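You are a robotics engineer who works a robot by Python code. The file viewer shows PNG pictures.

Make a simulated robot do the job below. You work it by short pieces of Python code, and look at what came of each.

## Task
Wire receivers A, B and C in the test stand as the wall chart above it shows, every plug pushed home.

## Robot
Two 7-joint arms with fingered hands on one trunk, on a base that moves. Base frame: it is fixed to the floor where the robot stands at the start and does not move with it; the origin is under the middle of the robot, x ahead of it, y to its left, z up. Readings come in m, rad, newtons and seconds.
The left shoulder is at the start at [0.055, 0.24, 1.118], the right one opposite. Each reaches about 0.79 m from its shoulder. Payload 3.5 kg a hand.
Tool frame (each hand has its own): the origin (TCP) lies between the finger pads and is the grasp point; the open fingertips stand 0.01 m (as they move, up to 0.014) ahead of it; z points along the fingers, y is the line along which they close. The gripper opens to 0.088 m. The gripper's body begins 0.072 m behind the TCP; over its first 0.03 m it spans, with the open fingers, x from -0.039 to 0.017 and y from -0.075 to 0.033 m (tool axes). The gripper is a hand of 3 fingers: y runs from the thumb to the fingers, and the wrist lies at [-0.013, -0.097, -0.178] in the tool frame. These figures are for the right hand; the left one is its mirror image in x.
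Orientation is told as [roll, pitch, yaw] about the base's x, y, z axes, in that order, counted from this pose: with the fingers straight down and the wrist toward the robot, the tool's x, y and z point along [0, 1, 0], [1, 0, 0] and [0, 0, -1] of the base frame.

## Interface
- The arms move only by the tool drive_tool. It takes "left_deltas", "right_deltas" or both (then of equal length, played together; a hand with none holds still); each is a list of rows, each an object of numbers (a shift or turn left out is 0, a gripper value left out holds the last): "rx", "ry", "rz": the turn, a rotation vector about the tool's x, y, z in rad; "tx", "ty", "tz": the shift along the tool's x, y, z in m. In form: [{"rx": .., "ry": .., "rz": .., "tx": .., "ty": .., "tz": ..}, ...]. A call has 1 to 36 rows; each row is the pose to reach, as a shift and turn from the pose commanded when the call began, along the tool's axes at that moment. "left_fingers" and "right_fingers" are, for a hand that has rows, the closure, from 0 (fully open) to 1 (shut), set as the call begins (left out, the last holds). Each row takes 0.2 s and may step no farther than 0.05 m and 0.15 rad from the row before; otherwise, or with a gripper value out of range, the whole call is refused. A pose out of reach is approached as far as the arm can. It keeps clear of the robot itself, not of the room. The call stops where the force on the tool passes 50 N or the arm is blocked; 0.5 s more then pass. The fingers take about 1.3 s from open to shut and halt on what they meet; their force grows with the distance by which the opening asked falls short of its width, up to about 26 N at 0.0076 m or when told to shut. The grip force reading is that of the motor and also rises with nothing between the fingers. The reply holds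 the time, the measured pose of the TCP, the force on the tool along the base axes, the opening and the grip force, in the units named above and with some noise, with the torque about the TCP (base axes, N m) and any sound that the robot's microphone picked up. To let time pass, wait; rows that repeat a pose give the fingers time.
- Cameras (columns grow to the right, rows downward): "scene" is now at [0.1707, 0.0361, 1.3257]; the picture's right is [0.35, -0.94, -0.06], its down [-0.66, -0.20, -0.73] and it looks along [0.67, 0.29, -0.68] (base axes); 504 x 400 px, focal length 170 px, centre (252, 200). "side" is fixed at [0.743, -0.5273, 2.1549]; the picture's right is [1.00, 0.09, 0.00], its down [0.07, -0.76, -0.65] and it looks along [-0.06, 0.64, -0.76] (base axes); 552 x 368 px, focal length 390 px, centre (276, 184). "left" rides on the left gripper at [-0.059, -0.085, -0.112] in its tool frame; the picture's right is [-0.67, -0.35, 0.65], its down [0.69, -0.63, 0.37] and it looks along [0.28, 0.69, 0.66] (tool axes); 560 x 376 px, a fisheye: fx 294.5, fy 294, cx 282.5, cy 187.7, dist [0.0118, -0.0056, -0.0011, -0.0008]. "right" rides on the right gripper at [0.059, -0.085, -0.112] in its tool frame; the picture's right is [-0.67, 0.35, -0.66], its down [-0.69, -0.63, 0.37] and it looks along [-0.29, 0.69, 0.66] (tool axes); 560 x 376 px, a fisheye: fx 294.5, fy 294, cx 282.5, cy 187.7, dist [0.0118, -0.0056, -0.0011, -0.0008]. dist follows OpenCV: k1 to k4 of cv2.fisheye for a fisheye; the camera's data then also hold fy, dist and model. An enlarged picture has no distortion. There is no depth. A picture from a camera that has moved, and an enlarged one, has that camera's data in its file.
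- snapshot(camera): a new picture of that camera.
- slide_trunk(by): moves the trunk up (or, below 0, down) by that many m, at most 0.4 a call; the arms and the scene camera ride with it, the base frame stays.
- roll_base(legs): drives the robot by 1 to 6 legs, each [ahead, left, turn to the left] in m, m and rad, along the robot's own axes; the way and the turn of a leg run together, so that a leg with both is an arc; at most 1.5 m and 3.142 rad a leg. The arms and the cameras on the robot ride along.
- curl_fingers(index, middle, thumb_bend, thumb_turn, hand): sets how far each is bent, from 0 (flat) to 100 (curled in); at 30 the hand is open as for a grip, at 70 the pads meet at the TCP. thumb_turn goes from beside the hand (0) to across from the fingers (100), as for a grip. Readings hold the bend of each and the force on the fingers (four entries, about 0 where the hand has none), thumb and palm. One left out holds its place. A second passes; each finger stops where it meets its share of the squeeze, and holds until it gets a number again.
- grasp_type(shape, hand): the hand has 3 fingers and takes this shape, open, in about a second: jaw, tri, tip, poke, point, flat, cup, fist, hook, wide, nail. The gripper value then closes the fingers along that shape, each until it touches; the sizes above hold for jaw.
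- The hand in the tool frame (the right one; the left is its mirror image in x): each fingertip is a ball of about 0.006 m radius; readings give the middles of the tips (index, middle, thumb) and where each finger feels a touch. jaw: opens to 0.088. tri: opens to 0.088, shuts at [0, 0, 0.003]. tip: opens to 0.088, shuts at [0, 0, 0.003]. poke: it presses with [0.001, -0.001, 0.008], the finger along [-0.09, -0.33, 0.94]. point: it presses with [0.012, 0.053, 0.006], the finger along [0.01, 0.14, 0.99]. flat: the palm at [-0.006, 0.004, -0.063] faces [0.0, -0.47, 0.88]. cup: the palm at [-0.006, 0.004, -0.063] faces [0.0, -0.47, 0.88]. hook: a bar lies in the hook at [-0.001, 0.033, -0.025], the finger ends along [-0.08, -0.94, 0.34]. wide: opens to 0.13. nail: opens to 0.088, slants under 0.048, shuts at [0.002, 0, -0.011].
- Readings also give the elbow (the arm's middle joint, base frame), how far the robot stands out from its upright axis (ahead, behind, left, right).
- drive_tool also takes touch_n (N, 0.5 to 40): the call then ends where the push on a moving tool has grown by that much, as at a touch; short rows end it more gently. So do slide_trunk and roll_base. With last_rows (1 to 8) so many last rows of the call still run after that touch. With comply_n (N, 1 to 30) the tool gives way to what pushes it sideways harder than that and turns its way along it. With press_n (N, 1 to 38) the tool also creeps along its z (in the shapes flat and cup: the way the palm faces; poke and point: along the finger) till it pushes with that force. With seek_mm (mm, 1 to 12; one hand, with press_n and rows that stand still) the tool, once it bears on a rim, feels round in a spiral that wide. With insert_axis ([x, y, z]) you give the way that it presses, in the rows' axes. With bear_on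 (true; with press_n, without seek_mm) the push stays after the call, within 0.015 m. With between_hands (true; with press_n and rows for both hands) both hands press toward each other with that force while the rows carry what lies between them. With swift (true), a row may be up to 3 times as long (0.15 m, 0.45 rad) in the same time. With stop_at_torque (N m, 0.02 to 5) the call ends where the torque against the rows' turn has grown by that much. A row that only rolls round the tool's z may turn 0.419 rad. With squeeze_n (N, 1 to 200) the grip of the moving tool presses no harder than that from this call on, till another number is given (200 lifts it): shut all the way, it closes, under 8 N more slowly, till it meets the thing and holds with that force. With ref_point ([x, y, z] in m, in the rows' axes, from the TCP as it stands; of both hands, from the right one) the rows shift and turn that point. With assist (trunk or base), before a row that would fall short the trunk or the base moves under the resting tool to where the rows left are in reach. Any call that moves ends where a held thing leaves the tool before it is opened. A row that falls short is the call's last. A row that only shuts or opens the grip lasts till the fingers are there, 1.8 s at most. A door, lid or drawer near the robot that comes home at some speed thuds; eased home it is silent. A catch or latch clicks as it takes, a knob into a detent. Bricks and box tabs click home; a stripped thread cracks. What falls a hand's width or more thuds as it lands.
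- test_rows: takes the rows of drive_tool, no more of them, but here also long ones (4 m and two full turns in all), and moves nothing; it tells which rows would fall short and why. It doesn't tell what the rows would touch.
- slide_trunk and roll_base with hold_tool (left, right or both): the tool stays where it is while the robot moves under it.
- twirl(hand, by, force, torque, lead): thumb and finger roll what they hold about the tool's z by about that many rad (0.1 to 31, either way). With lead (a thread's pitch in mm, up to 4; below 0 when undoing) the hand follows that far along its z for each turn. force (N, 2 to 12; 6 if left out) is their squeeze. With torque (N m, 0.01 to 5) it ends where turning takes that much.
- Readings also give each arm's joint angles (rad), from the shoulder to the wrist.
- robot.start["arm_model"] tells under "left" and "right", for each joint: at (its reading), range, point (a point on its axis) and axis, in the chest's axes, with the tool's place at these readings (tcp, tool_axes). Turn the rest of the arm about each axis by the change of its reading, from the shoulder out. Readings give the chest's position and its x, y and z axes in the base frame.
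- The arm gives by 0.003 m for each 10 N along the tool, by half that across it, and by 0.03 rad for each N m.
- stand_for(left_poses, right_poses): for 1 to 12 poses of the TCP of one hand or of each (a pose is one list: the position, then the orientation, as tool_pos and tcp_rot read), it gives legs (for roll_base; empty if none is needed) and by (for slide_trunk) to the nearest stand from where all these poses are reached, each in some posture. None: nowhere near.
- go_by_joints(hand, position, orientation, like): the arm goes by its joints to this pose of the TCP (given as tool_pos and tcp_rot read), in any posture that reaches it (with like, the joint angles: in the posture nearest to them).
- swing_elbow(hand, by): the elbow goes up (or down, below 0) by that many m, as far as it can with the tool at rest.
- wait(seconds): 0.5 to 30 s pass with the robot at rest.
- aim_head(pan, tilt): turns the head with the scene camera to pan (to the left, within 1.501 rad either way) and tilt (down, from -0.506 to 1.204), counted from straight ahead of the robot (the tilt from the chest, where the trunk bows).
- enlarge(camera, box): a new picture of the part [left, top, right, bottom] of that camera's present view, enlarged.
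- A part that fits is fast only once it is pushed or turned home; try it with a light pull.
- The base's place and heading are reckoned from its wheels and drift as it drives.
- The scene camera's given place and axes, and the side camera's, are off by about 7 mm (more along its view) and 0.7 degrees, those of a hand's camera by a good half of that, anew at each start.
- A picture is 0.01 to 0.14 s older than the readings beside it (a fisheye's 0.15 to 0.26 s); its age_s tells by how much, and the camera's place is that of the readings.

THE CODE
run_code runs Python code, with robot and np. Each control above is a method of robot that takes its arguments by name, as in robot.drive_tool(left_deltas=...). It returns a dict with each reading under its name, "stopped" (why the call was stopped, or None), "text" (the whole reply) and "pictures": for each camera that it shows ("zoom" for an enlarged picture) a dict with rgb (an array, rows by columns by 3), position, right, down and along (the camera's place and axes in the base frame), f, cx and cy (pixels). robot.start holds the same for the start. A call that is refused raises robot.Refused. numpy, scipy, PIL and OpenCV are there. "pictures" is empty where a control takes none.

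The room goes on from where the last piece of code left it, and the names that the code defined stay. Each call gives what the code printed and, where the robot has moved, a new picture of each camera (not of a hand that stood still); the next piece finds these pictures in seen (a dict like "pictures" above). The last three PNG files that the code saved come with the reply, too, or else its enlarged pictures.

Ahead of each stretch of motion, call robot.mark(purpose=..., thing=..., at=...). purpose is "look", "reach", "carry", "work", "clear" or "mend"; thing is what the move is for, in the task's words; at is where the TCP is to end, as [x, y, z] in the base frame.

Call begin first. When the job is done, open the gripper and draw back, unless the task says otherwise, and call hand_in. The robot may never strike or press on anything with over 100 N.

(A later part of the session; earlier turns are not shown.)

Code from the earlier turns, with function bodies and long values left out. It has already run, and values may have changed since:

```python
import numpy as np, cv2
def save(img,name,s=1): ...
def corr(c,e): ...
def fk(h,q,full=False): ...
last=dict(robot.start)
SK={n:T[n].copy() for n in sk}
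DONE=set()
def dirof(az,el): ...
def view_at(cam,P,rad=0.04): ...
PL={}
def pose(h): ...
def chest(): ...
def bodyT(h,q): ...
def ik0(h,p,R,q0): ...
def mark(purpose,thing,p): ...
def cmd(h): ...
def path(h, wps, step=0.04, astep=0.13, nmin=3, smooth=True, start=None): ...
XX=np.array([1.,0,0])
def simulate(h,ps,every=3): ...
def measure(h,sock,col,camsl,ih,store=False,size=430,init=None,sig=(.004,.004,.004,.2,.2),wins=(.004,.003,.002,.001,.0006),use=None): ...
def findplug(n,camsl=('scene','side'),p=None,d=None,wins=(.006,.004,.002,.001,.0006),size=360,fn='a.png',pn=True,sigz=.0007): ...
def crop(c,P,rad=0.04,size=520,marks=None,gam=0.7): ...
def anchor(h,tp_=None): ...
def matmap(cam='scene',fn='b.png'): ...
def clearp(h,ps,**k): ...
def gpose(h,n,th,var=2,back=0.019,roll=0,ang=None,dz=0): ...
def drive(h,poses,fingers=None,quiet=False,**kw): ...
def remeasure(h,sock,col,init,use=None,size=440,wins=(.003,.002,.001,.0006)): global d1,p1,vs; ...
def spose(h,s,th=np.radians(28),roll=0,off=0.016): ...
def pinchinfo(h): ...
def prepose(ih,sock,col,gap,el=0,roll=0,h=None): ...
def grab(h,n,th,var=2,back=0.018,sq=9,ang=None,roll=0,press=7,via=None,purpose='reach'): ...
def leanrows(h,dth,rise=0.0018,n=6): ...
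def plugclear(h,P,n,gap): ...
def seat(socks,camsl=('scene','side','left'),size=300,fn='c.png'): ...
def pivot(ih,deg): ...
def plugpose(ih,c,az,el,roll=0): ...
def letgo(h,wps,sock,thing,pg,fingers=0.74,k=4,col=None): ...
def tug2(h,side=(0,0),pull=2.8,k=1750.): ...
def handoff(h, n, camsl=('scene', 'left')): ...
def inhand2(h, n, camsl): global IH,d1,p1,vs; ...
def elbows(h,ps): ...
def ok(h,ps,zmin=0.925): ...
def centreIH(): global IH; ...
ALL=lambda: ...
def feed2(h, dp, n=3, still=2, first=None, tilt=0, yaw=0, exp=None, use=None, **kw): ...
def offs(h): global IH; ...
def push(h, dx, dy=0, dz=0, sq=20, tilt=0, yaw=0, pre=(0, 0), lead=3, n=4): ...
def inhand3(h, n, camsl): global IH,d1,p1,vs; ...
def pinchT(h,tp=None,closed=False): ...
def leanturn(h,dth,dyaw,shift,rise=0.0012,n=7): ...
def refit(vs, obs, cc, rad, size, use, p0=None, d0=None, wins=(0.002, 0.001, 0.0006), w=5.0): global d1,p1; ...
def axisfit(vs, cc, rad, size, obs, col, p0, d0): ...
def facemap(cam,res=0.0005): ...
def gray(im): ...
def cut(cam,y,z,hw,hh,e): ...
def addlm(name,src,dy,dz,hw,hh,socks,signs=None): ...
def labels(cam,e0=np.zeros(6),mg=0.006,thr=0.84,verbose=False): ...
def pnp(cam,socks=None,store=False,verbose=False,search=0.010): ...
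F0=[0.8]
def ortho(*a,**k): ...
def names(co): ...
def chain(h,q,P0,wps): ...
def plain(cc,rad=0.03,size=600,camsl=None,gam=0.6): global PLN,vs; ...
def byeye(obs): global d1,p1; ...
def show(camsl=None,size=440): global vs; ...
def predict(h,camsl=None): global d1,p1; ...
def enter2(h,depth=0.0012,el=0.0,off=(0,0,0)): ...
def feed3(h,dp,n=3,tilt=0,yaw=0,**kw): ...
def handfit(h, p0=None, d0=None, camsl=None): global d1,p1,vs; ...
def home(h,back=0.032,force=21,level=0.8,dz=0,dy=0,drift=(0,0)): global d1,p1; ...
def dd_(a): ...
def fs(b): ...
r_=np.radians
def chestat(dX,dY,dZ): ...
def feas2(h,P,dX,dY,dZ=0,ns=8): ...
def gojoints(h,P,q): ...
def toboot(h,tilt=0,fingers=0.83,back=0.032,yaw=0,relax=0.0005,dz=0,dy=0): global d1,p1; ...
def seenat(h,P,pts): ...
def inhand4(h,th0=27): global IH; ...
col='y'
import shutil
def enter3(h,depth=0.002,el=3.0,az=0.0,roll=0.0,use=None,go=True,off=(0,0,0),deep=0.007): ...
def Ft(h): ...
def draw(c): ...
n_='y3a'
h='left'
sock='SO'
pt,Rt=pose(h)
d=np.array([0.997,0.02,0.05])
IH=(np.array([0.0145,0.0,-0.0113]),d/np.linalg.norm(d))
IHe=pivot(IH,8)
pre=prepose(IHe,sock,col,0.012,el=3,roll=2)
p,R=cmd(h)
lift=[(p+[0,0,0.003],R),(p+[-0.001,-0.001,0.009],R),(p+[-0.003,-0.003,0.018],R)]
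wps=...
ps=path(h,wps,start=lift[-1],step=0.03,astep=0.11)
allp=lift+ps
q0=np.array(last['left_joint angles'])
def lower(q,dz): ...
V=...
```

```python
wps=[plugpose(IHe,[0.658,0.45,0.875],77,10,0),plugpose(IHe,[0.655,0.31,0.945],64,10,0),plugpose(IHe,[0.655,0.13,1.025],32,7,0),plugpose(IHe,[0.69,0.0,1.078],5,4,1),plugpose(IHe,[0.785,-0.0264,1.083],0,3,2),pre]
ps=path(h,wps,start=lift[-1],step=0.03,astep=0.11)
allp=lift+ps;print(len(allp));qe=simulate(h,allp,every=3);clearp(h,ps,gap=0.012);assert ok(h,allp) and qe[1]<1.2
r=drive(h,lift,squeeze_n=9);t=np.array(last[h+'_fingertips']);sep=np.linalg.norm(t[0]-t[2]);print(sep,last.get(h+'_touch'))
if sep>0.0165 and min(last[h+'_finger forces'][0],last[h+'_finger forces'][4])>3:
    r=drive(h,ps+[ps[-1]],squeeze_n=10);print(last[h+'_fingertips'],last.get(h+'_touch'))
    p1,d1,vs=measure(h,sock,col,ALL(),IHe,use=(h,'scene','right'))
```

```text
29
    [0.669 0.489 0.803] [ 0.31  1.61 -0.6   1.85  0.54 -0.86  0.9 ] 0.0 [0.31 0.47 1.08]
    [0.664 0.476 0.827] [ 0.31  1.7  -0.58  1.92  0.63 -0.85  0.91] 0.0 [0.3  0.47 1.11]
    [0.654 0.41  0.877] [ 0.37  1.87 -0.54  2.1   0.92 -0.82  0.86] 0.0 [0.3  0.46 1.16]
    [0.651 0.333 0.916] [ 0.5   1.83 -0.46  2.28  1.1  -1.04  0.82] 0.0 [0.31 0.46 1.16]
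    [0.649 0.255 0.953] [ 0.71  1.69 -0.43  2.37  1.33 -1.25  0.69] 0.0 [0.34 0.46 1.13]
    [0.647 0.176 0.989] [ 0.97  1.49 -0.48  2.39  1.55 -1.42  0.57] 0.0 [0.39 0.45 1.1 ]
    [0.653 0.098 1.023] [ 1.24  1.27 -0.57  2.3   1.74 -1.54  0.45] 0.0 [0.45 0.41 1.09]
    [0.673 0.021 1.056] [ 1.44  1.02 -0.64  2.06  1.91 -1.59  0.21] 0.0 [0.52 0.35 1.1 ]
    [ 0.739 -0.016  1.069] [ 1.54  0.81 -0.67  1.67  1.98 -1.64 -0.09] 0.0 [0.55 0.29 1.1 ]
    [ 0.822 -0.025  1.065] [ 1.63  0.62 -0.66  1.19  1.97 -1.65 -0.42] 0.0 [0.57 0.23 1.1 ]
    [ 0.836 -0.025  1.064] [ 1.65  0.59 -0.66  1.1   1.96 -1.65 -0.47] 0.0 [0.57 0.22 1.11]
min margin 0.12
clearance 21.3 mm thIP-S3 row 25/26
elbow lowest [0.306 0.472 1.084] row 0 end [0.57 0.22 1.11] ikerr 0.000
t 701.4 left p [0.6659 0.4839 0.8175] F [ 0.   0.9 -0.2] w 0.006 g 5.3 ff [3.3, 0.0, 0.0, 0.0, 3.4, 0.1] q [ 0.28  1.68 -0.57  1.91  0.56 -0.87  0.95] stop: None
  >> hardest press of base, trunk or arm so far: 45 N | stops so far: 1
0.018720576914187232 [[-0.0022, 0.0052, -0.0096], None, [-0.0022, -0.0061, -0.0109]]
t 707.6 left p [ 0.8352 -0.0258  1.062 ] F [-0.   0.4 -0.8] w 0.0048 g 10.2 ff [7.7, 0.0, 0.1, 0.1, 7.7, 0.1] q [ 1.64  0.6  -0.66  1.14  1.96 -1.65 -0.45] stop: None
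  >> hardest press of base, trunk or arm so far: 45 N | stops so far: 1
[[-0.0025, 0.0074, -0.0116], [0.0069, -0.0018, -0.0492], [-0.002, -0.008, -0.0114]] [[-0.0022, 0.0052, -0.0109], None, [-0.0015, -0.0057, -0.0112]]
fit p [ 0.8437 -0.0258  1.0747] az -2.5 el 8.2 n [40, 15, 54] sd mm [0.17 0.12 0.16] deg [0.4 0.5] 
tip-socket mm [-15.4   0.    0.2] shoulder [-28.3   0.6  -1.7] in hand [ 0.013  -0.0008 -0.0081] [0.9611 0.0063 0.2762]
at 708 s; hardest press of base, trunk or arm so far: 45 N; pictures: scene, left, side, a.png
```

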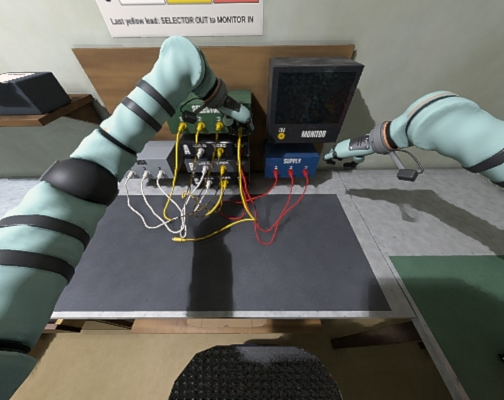

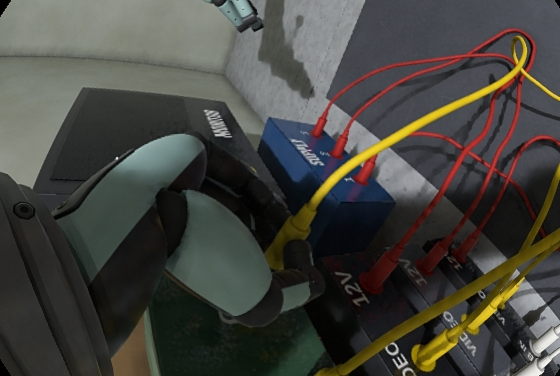

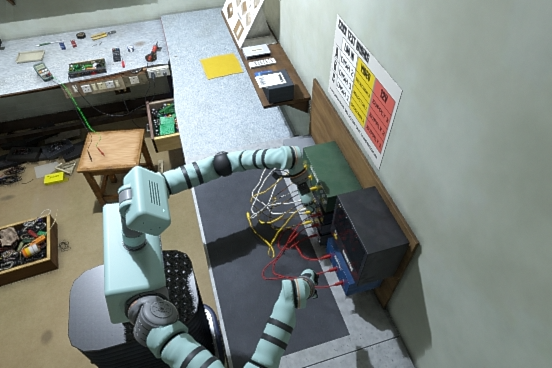

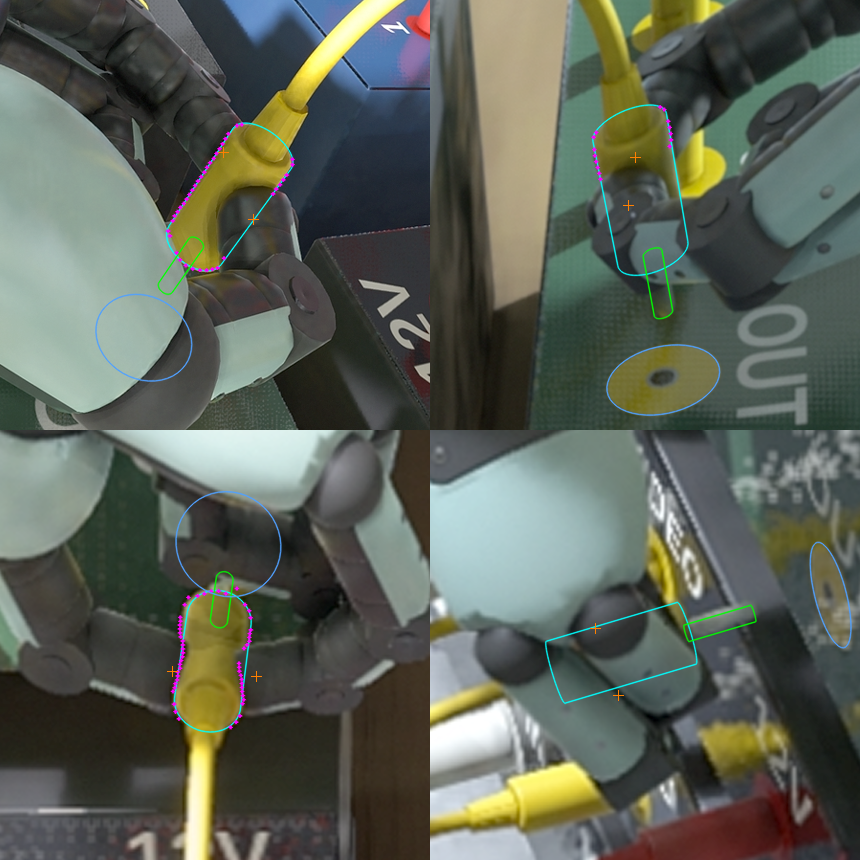

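```python
offs(h);print('reading-cmd',np.round((pose(h)[0]-cmd(h)[0])*1000,1))
print(enter3(h,depth=0.0018,el=4.5,az=0,roll=0,use=(h,'scene','right'),deep=0.006))
shutil.copy('a.png','b.png');plain(SK[sock]-XX*0.008,rad=0.018,size=500,camsl=('right','side','scene'),gam=0.55)
```

```text
pinch 17.2 mm behind shoulder; axis-pinch [ 0.2  0.3 -0.7] theta 16.2 yaw 0.0
axis-pinch (table) [-0.1 -0.3  0.7] pinch-socket [-45.1   1.7  -4.9]
reading-cmd [-0.3 -0.5 -1.5]
clearance 7.1 mm midPIP-sel row 0/1
t 709.8 left p [ 0.8509 -0.0283  1.0633] F [-1.1  0.6 -0.1] w 0.0048 g 10.4 ff [8.1, 0.0, 0.0, 0.0, 7.9, 0.0] q [ 1.72  0.54 -0.67  0.94  1.99 -1.69 -0.47] stop: None
  >> hardest press of base, trunk or arm so far: 45 N | stops so far: 1
[[-0.0025, 0.0074, -0.0116], [0.0069, -0.0018, -0.0492], [-0.002, -0.008, -0.0114]] [[-0.0019, 0.0046, -0.0102], None, [-0.0018, -0.0058, -0.0109]]
fit p [ 0.8598 -0.0275  1.0762] az -0.1 el 1.7 n [41, 26, 47] sd mm [0.18 0.16 0.16] deg [0.5 0.5] 
tip-socket mm [ 0.7 -1.1  0.1] shoulder [-12.2  -1.1  -0.3] in hand [ 0.0128 -0.0012 -0.0089] [0.947  0.0089 0.3212]
True
['right', 'side', 'scene']
at 710 s; hardest press of base, trunk or arm so far: 45 N; pictures: scene, left, side, b.png, a.png
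```

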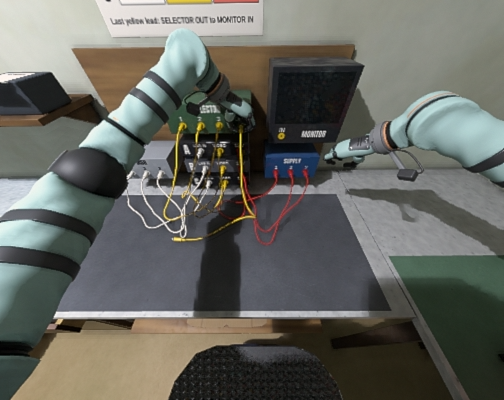

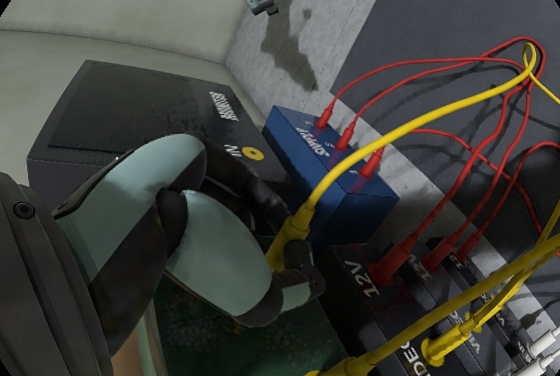

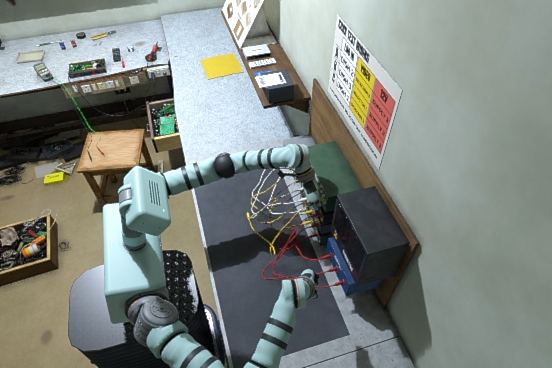

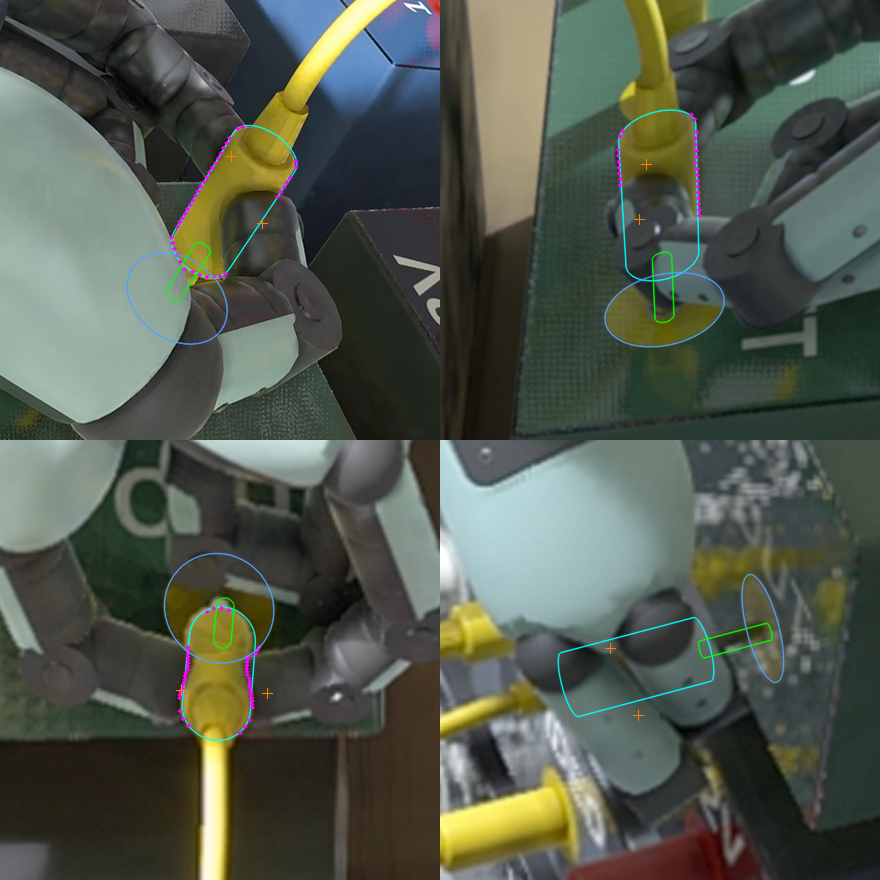

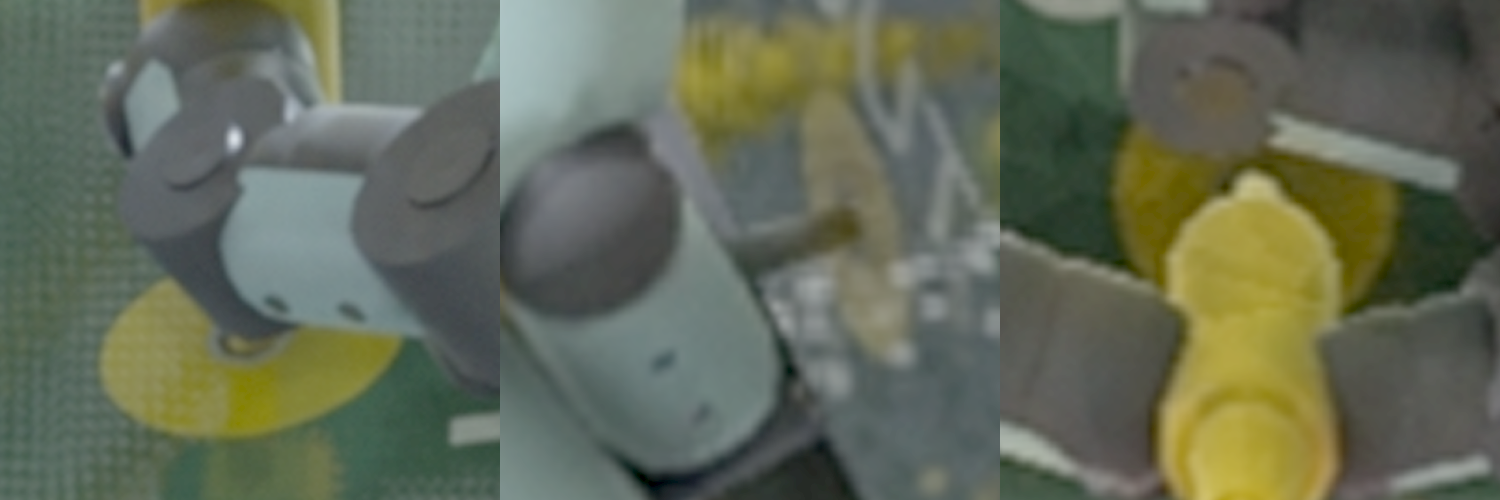

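```python
F0[0]=1
mark('work','yellow lead plug into SELECTOR OUT',cmd(h)[0]+np.array([0.007,0.0014,0.0006]))
r=feed2(h,[0.007,0.0008,0.0006],n=4,tilt=3,first=(0.0006,0),use=(h,'scene','right'))
print(Ft(h));offs(h)
```

```text
clear (np.float64(0.005324212741109842), 'midPIP', 'sel')
t 711.4 left p [ 0.8568 -0.0269  1.0653] F [-2.8 -0.4 -1.2] w 0.0049 g 10.4 ff [9.6, 0.1, 0.0, 0.1, 8.2, 0.1] q [ 1.7   0.55 -0.66  0.96  1.94 -1.64 -0.51] stop: None
  >> hardest press of base, trunk or arm so far: 45 N | stops so far: 1
[[-0.0025, 0.0074, -0.0116], [0.0069, -0.0018, -0.0492], [-0.0034, -0.0088, -0.0123]] [[-0.0013, 0.0052, -0.0089], None, [-0.0032, -0.0063, -0.0121]]
fit p [ 0.8653 -0.0265  1.0767] az 0.7 el 2.6 n [37, 27, 45] sd mm [0.22 0.2  0.16] deg [0.6 0.5] 
tip-socket mm [6.3 0.  0.8] shoulder [-6.7 -0.1  0.2] in hand [ 0.0123 -0.0007 -0.007 ] [ 0.934  -0.0078  0.3573]
[-2.7982 -0.4243 -1.2   ]
pinch 17.1 mm behind shoulder; axis-pinch [ 0.3  0.6 -0.8] theta 21.1 yaw -0.9
axis-pinch (table) [-0.  -0.7  0.8] pinch-socket [-23.8   0.3  -1.4]
at 711 s; hardest press of base, trunk or arm so far: 45 N; pictures: scene, left, side, a.png
```

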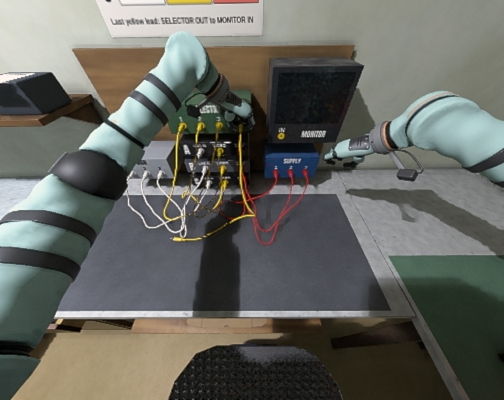

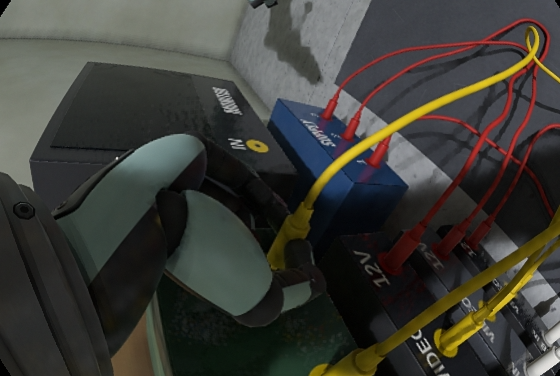

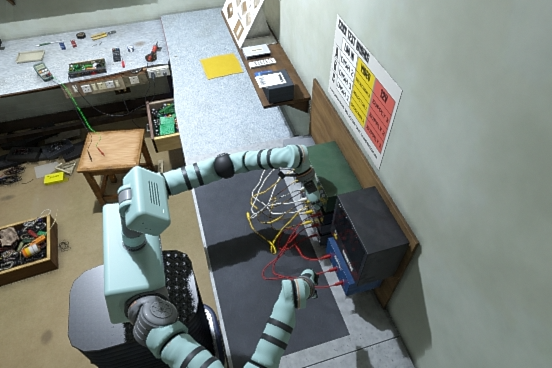

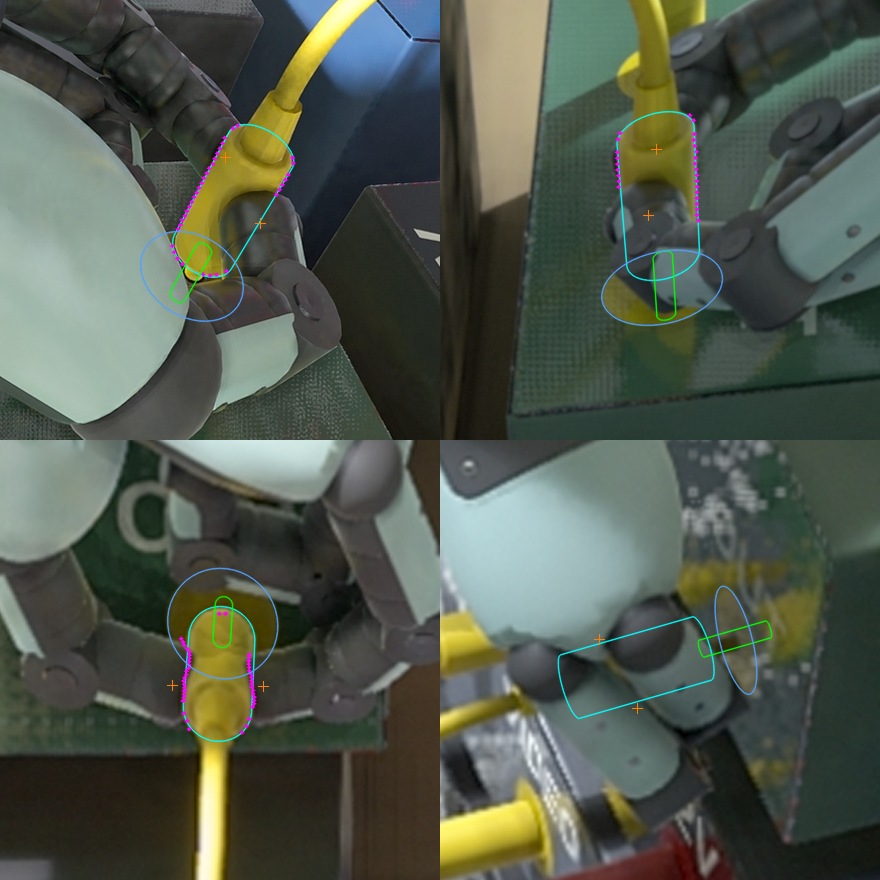

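```python
p1=SK[sock]+[-0.0064,0,0.0];d1=dirof(0,r_(2.3))
toboot(h,tilt=3,fingers=0.835,back=0.031,dz=0.0004)
remeasure(h,sock,col,(p1,d1),(h,'scene','right','side'))
print('pinch - boot',np.round((pinchT(h,closed=True)-(p1-0.032*d1))*1000,1),Ft(h))
```

```text
move [-15.8  -1.5   1.4]
clearance 6.4 mm midPIP-sel row 0/7
t 712.9 left p [ 0.8425 -0.0273  1.0669] F [ 0.9  1.  -0.5] w 0.014 g 0.0 ff [0.0, 0.0, 0.0, 0.0, 0.1, 0.1] q [ 1.65  0.6  -0.67  1.14  1.9  -1.6  -0.44] stop: None
  >> hardest press of base, trunk or arm so far: 45 N | stops so far: 1
fit p [ 0.8653 -0.0266  1.076 ] az -0.3 el 3.1 n [22, 20, 36, 34] sd mm [0.12 0.14 0.16] deg [0.5 0.5] 
tip-socket mm [ 6.2 -0.3  0.3] shoulder [-6.7 -0.2 -0.4] in hand [ 0.0245 -0.0007  0.002 ] [0.919  0.0151 0.3939]
pinch - boot [0.4 0.5 0.6] [ 0.8831  1.0345 -0.5   ]
at 713 s; hardest press of base, trunk or arm so far: 45 N; pictures: scene, left, side, a.png
```

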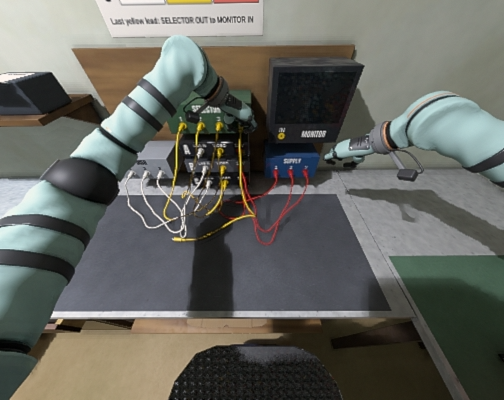

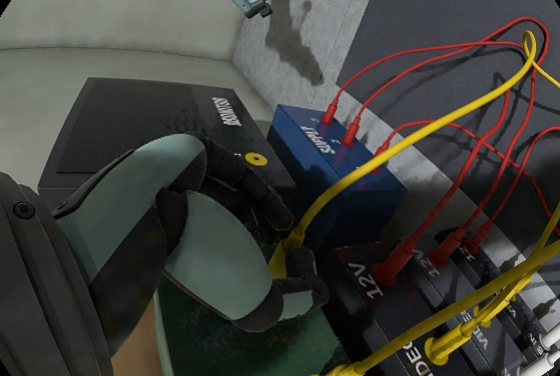

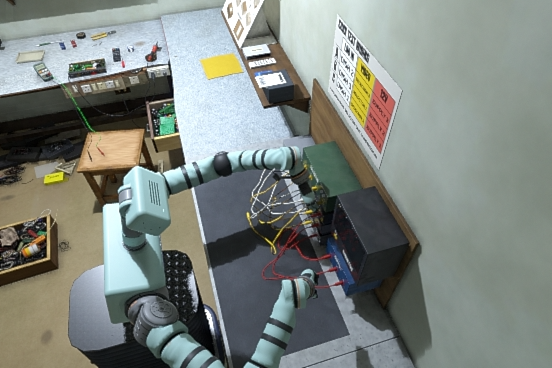

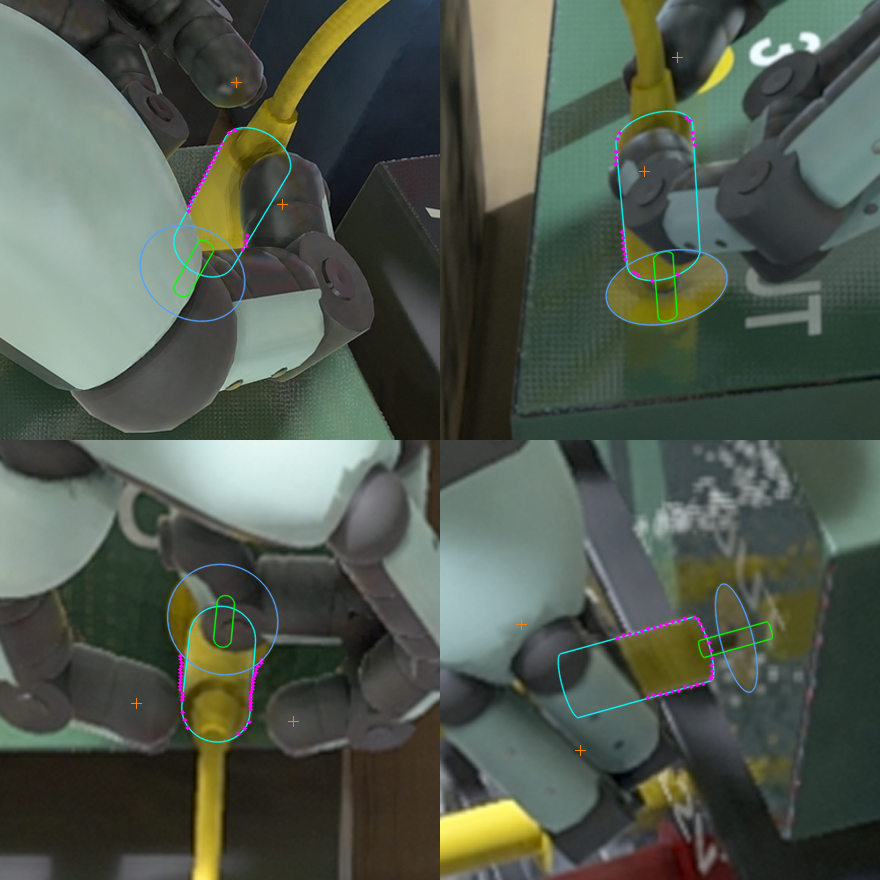

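```python
p,R=cmd(h);p=p+[0,-0.0002,0.0006]
r=drive(h,[(p,R)]*4,fingers=1.0,squeeze_n=8);print(last[h+'_fingertips'],last.get(h+'_touch'))
r=feed3(h,[0.007,0.0005,-0.0003],n=4)
remeasure(h,sock,col,(SK[sock]+[-0.0055,0,0],XX),(h,'scene','right','side'));print(Ft(h))
```

```text
t 715.0 left p [ 0.842  -0.0279  1.0668] F [-1.9 -0.3  0.1] w 0.0033 g 3.7 ff [3.7, 0.0, 0.1, 0.0, 2.7, 0.0] q [ 1.65  0.6  -0.67  1.15  1.9  -1.6  -0.44] stop: None
  >> hardest press of base, trunk or arm so far: 45 N | stops so far: 1
[[-0.0034, 0.0064, -0.0103], [0.0075, -0.0036, -0.0453], [-0.0018, -0.0102, -0.0127]] [[-0.001, 0.0017, -0.0074], None, [-0.0022, -0.0044, -0.009]]
clear (np.float64(0.015231438234323609), 'midPIP', 'sel')
t 716.4 left p [ 0.8448 -0.0294  1.0682] F [-11.3  -0.6  -0.5] w 0.0033 g 8.1 ff [13.1, 0.0, 0.1, 0.1, 9.3, 0.1] q [ 1.66  0.59 -0.66  1.1   1.9  -1.6  -0.46] stop: None
  >> hardest press of base, trunk or arm so far: 45 N | stops so far: 1
[[-0.0033, 0.0054, -0.0108], [0.0063, -0.0021, -0.0494], [-0.0029, -0.0101, -0.012]] [[-0.001, 0.0027, -0.0072], None, [-0.0019, -0.0054, -0.0079]]
fit p [ 0.8673 -0.0265  1.0762] az 0.0 el -0.6 n [16, 25, 20, 34] sd mm [0.14 0.17 0.11] deg [0.8 0.6] 
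tip-socket mm [ 8.3 -0.1 -0.3] shoulder [-4.7 -0.1 -0.2] in hand [ 0.0237 -0.003   0.0029] [0.8907 0.0072 0.4546]
[-11.2549  -0.5808  -0.5   ]
at 717 s; hardest press of base, trunk or arm so far: 45 N; pictures: scene, left, side, a.png
```

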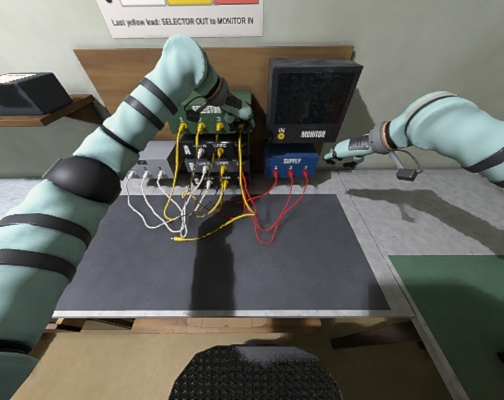

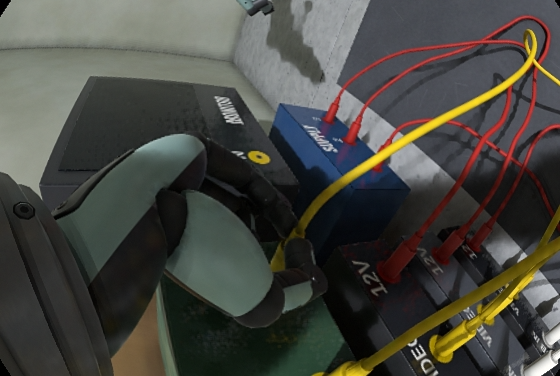

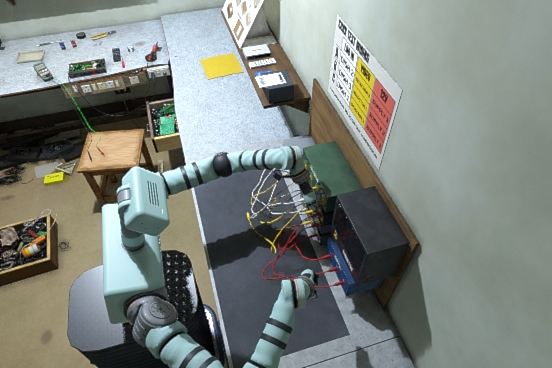

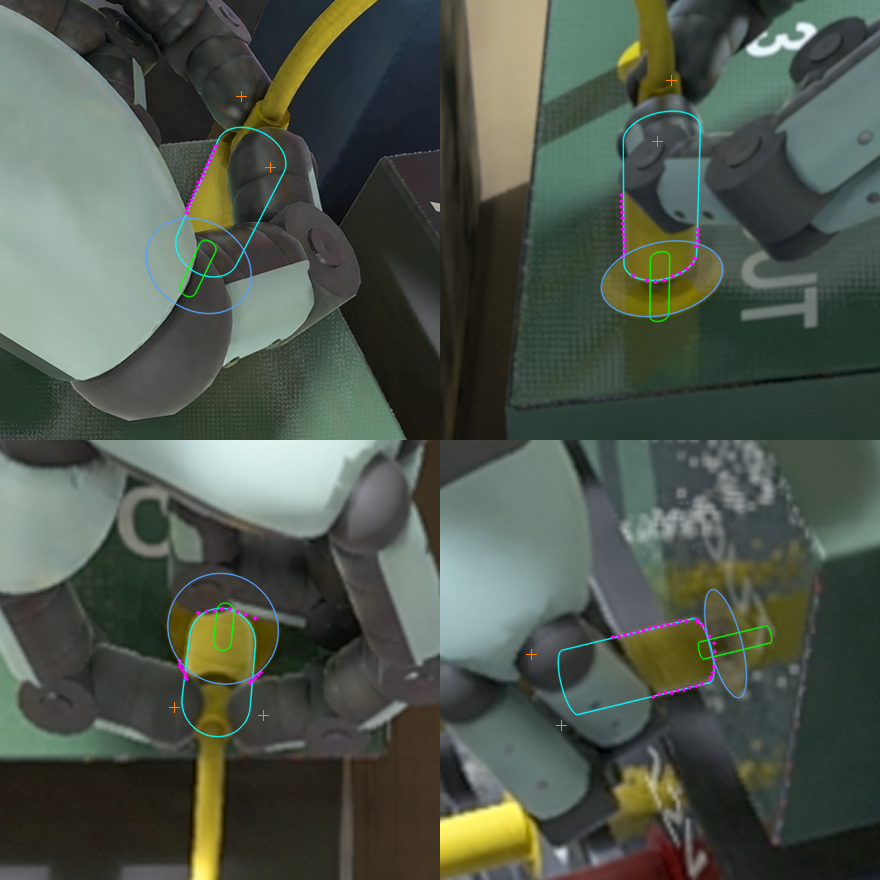

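```python
r=feed3(h,[0.0065,0.0008,-0.0009],n=4)
print('snap' in r['text'],[l for l in r['text'].split('\n') if 'snap' in l or 'ound' in l])
remeasure(h,sock,col,(SK[sock]+[-0.0004 if 'snap' in r['text'] else -0.003,0,0],XX),(h,'scene','right','side'));print(Ft(h))
```

```text
clear (np.float64(0.008731438234323659), 'midPIP', 'sel')
t 717.9 left p [ 0.8495 -0.0276  1.0675] F [-16.8  -1.1   0.7] w 0.0036 g 8.0 ff [20.6, 0.0, 0.0, 0.0, 11.3, 0.1] q [ 1.67  0.57 -0.66  1.06  1.9  -1.6  -0.49] stop: None
  >> heard: snap | hardest press of base, trunk or arm so far: 45 N | stops so far: 1
[[-0.0033, 0.0054, -0.0108], [0.0063, -0.0021, -0.0494], [-0.0041, -0.0104, -0.011]] [[-0.0009, 0.0022, -0.0069], None, [-0.002, -0.0063, -0.0083]]
True ['heard: snap']
fit p [ 0.875  -0.0264  1.0756] az -0.2 el -3.4 n [14, 18, 13, 36] sd mm [0.2  0.2  0.19] deg [0.8 0.8] 
tip-socket mm [16.  -0.  -1.6] shoulder [ 3.   0.  -0.8] in hand [ 0.0264 -0.0013  0.0042] [0.8675 0.0119 0.4972]
[-16.824   -1.1142   0.7   ]
at 718 s; hardest press of base, trunk or arm so far: 45 N; pictures: scene, left, side, a.png
```

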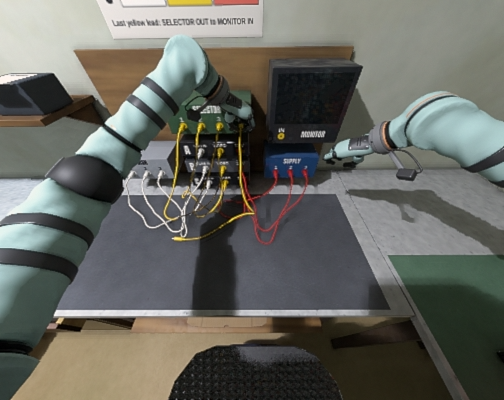

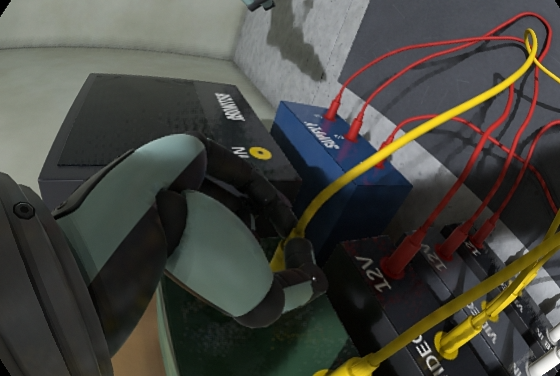

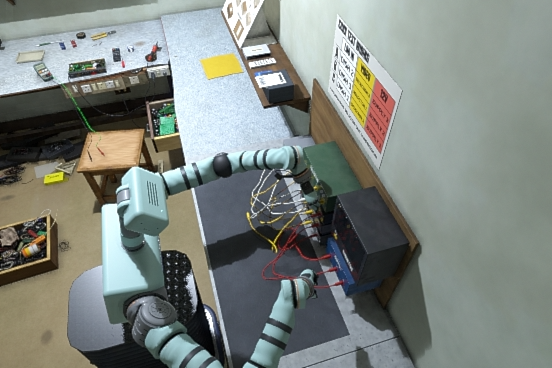

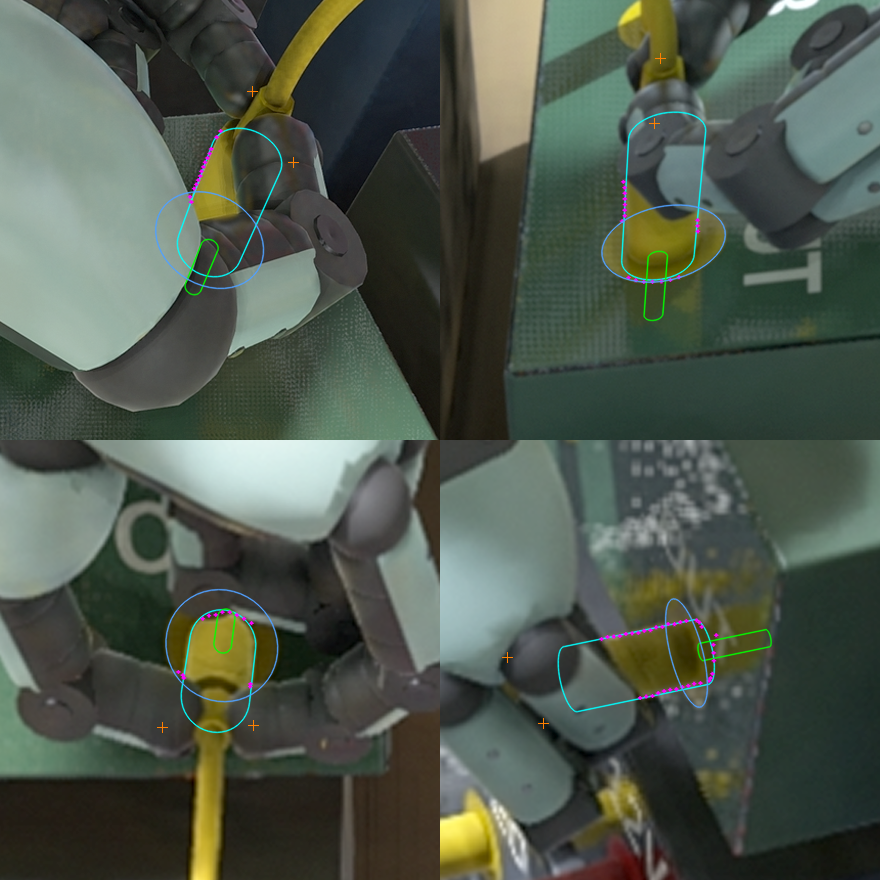

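```python
mark('work','light pull on the yellow lead plug in SELECTOR OUT',cmd(h)[0]+np.array([-0.0099,-0.001,0.0005]))
F=tug2(h,(-0.001,0.0005),pull=2.5,k=1950);print(F)
plain(SK[sock]+[-0.012,0,0],rad=0.03,size=440)
```

```text
t 719.0 left p [ 0.8469 -0.027   1.0654] F [ 3.8 -0.7  1.6] w 0.0028 g 8.2 ff [5.3, 0.1, 0.1, 0.0, 5.7, 0.1] q [ 1.66  0.6  -0.66  1.12  1.89 -1.61 -0.45] stop: None
  >> hardest press of base, trunk or arm so far: 45 N | stops so far: 1
[ 3.8451 -0.6821  1.6   ]
['left', 'right', 'scene', 'side']
at 719 s; hardest press of base, trunk or arm so far: 45 N; pictures: scene, left, side, a.png
```

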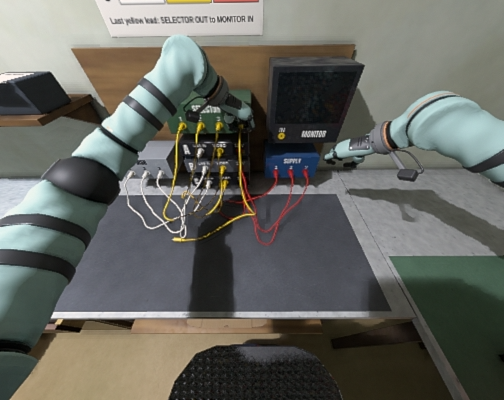

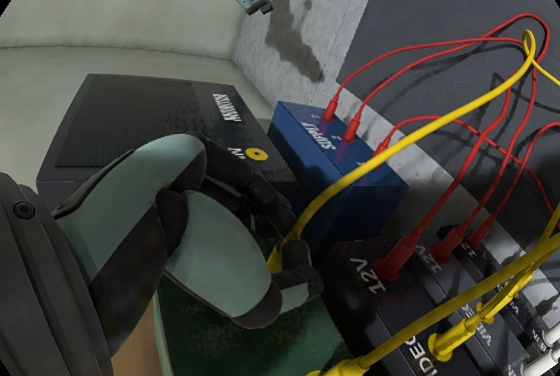

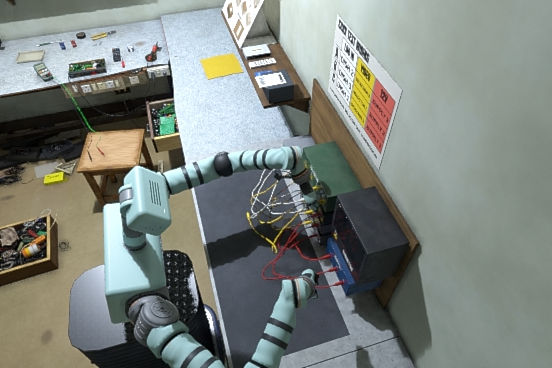

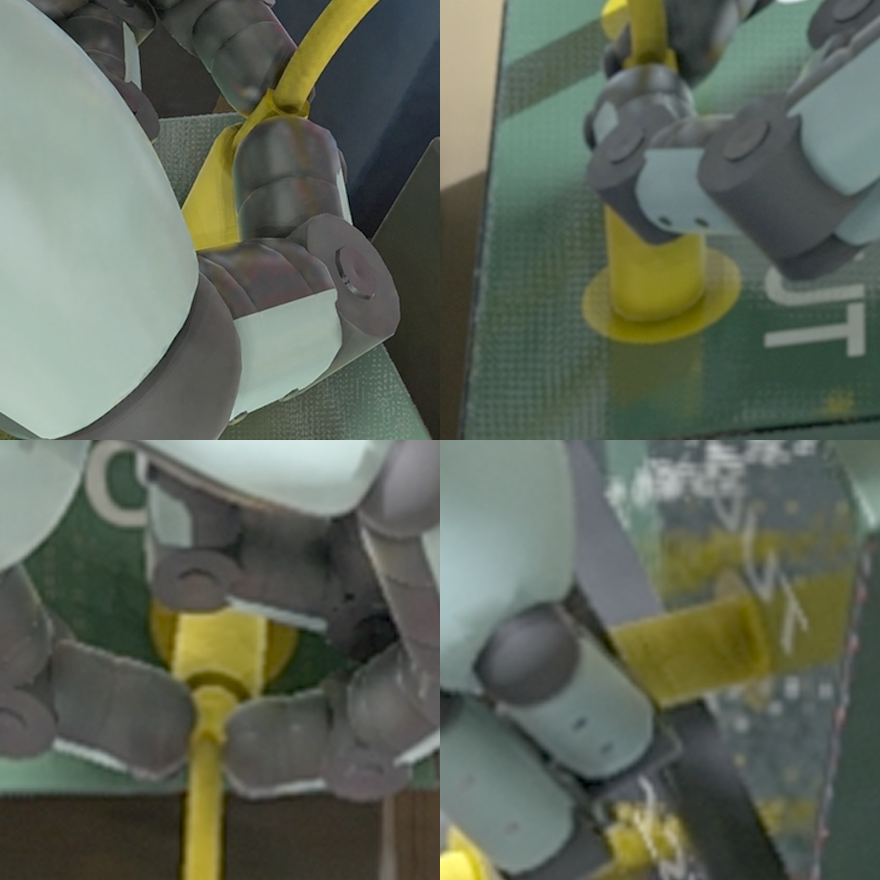

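```python
DONE.add('SO')
im=matmap()
n_='y3b'
im=findplug(n_,('scene','side'),p=(0.62,0.2),d=dd_(100),wins=(.012,.008,.006,.004,.002,.001,.0006));print(PL[n_],np.degrees(np.arctan2(PL[n_][1][1],PL[n_][1][0])))
```

```text
fit p [0.6427 0.2057 0.8082] az 86.0 el -0.1 n [32, 36] sd mm [0.27 0.36 0.3 ] deg [0.9 0.6] 
(array([0.6427, 0.2057, 0.8082]), array([ 0.0693,  0.9976, -0.0026])) 86.02468252272696
at 719 s; hardest press of base, trunk or arm so far: 45 N; pictures: b.png, a.png
```

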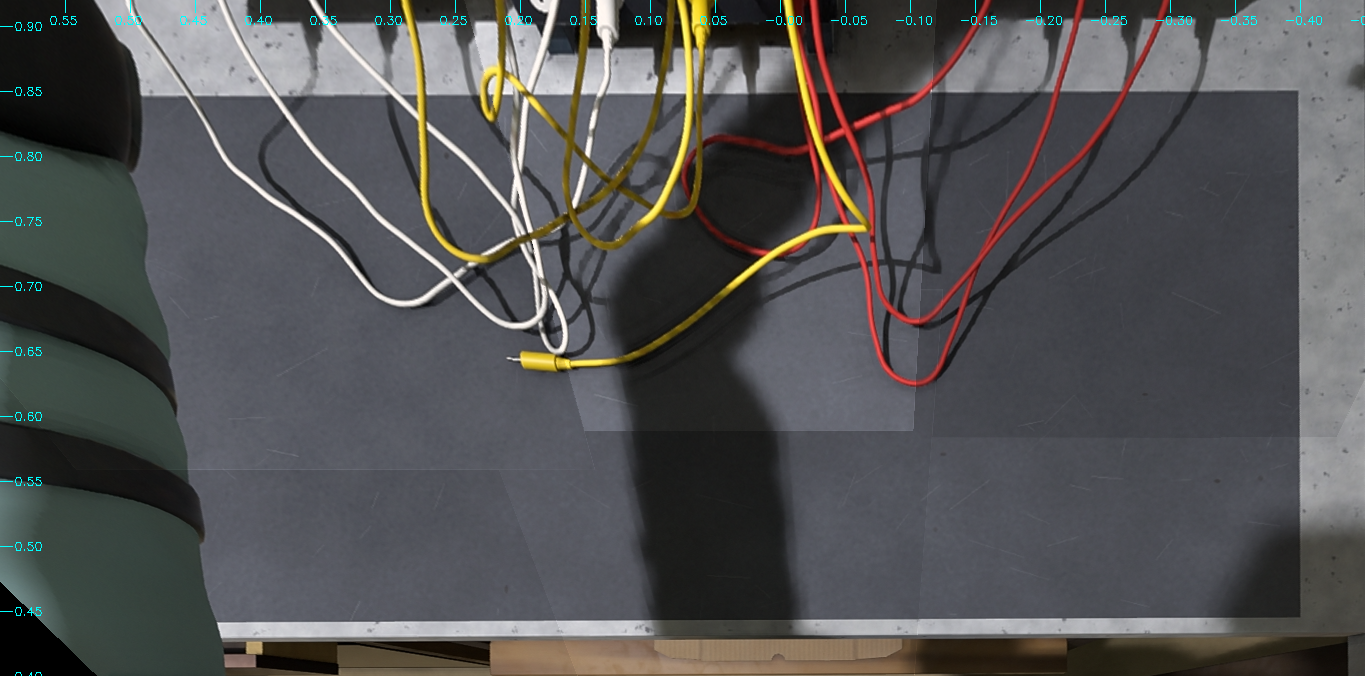

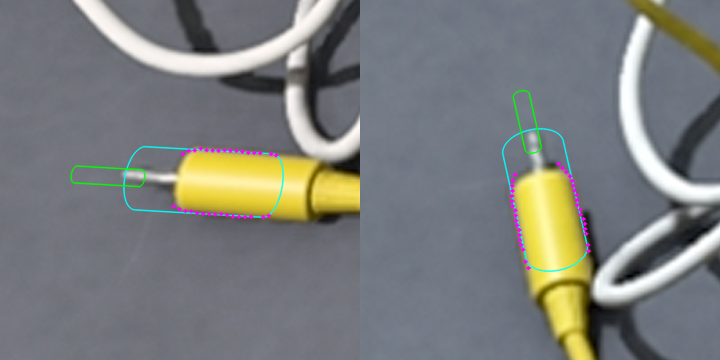

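```python
im=findplug(n_,('scene','side'),p=(0.642,0.196),d=dd_(86),fn='b.png');print(PL[n_],np.degrees(np.arctan2(PL[n_][1][1],PL[n_][1][0])))
cc=np.array([0.66,0.18,0.81])
vs=[corr(view_at(c,cc,0.1),pnp(c,verbose=False)) for c in ('scene','side')]
save(np.hstack([crop(v,cc,0.07,800,gam=0.8) for v in vs]),'a.png')
```

```text
fit p [0.6422 0.1959 0.8083] az 84.2 el -0.3 n [56, 56] sd mm [0.12 0.17 0.22] deg [0.4 0.5] 
(array([0.6422, 0.1959, 0.8083]), array([ 0.1003,  0.9949, -0.005 ])) 84.24582314995592
at 719 s; hardest press of base, trunk or arm so far: 45 N; pictures: b.png, a.png
```

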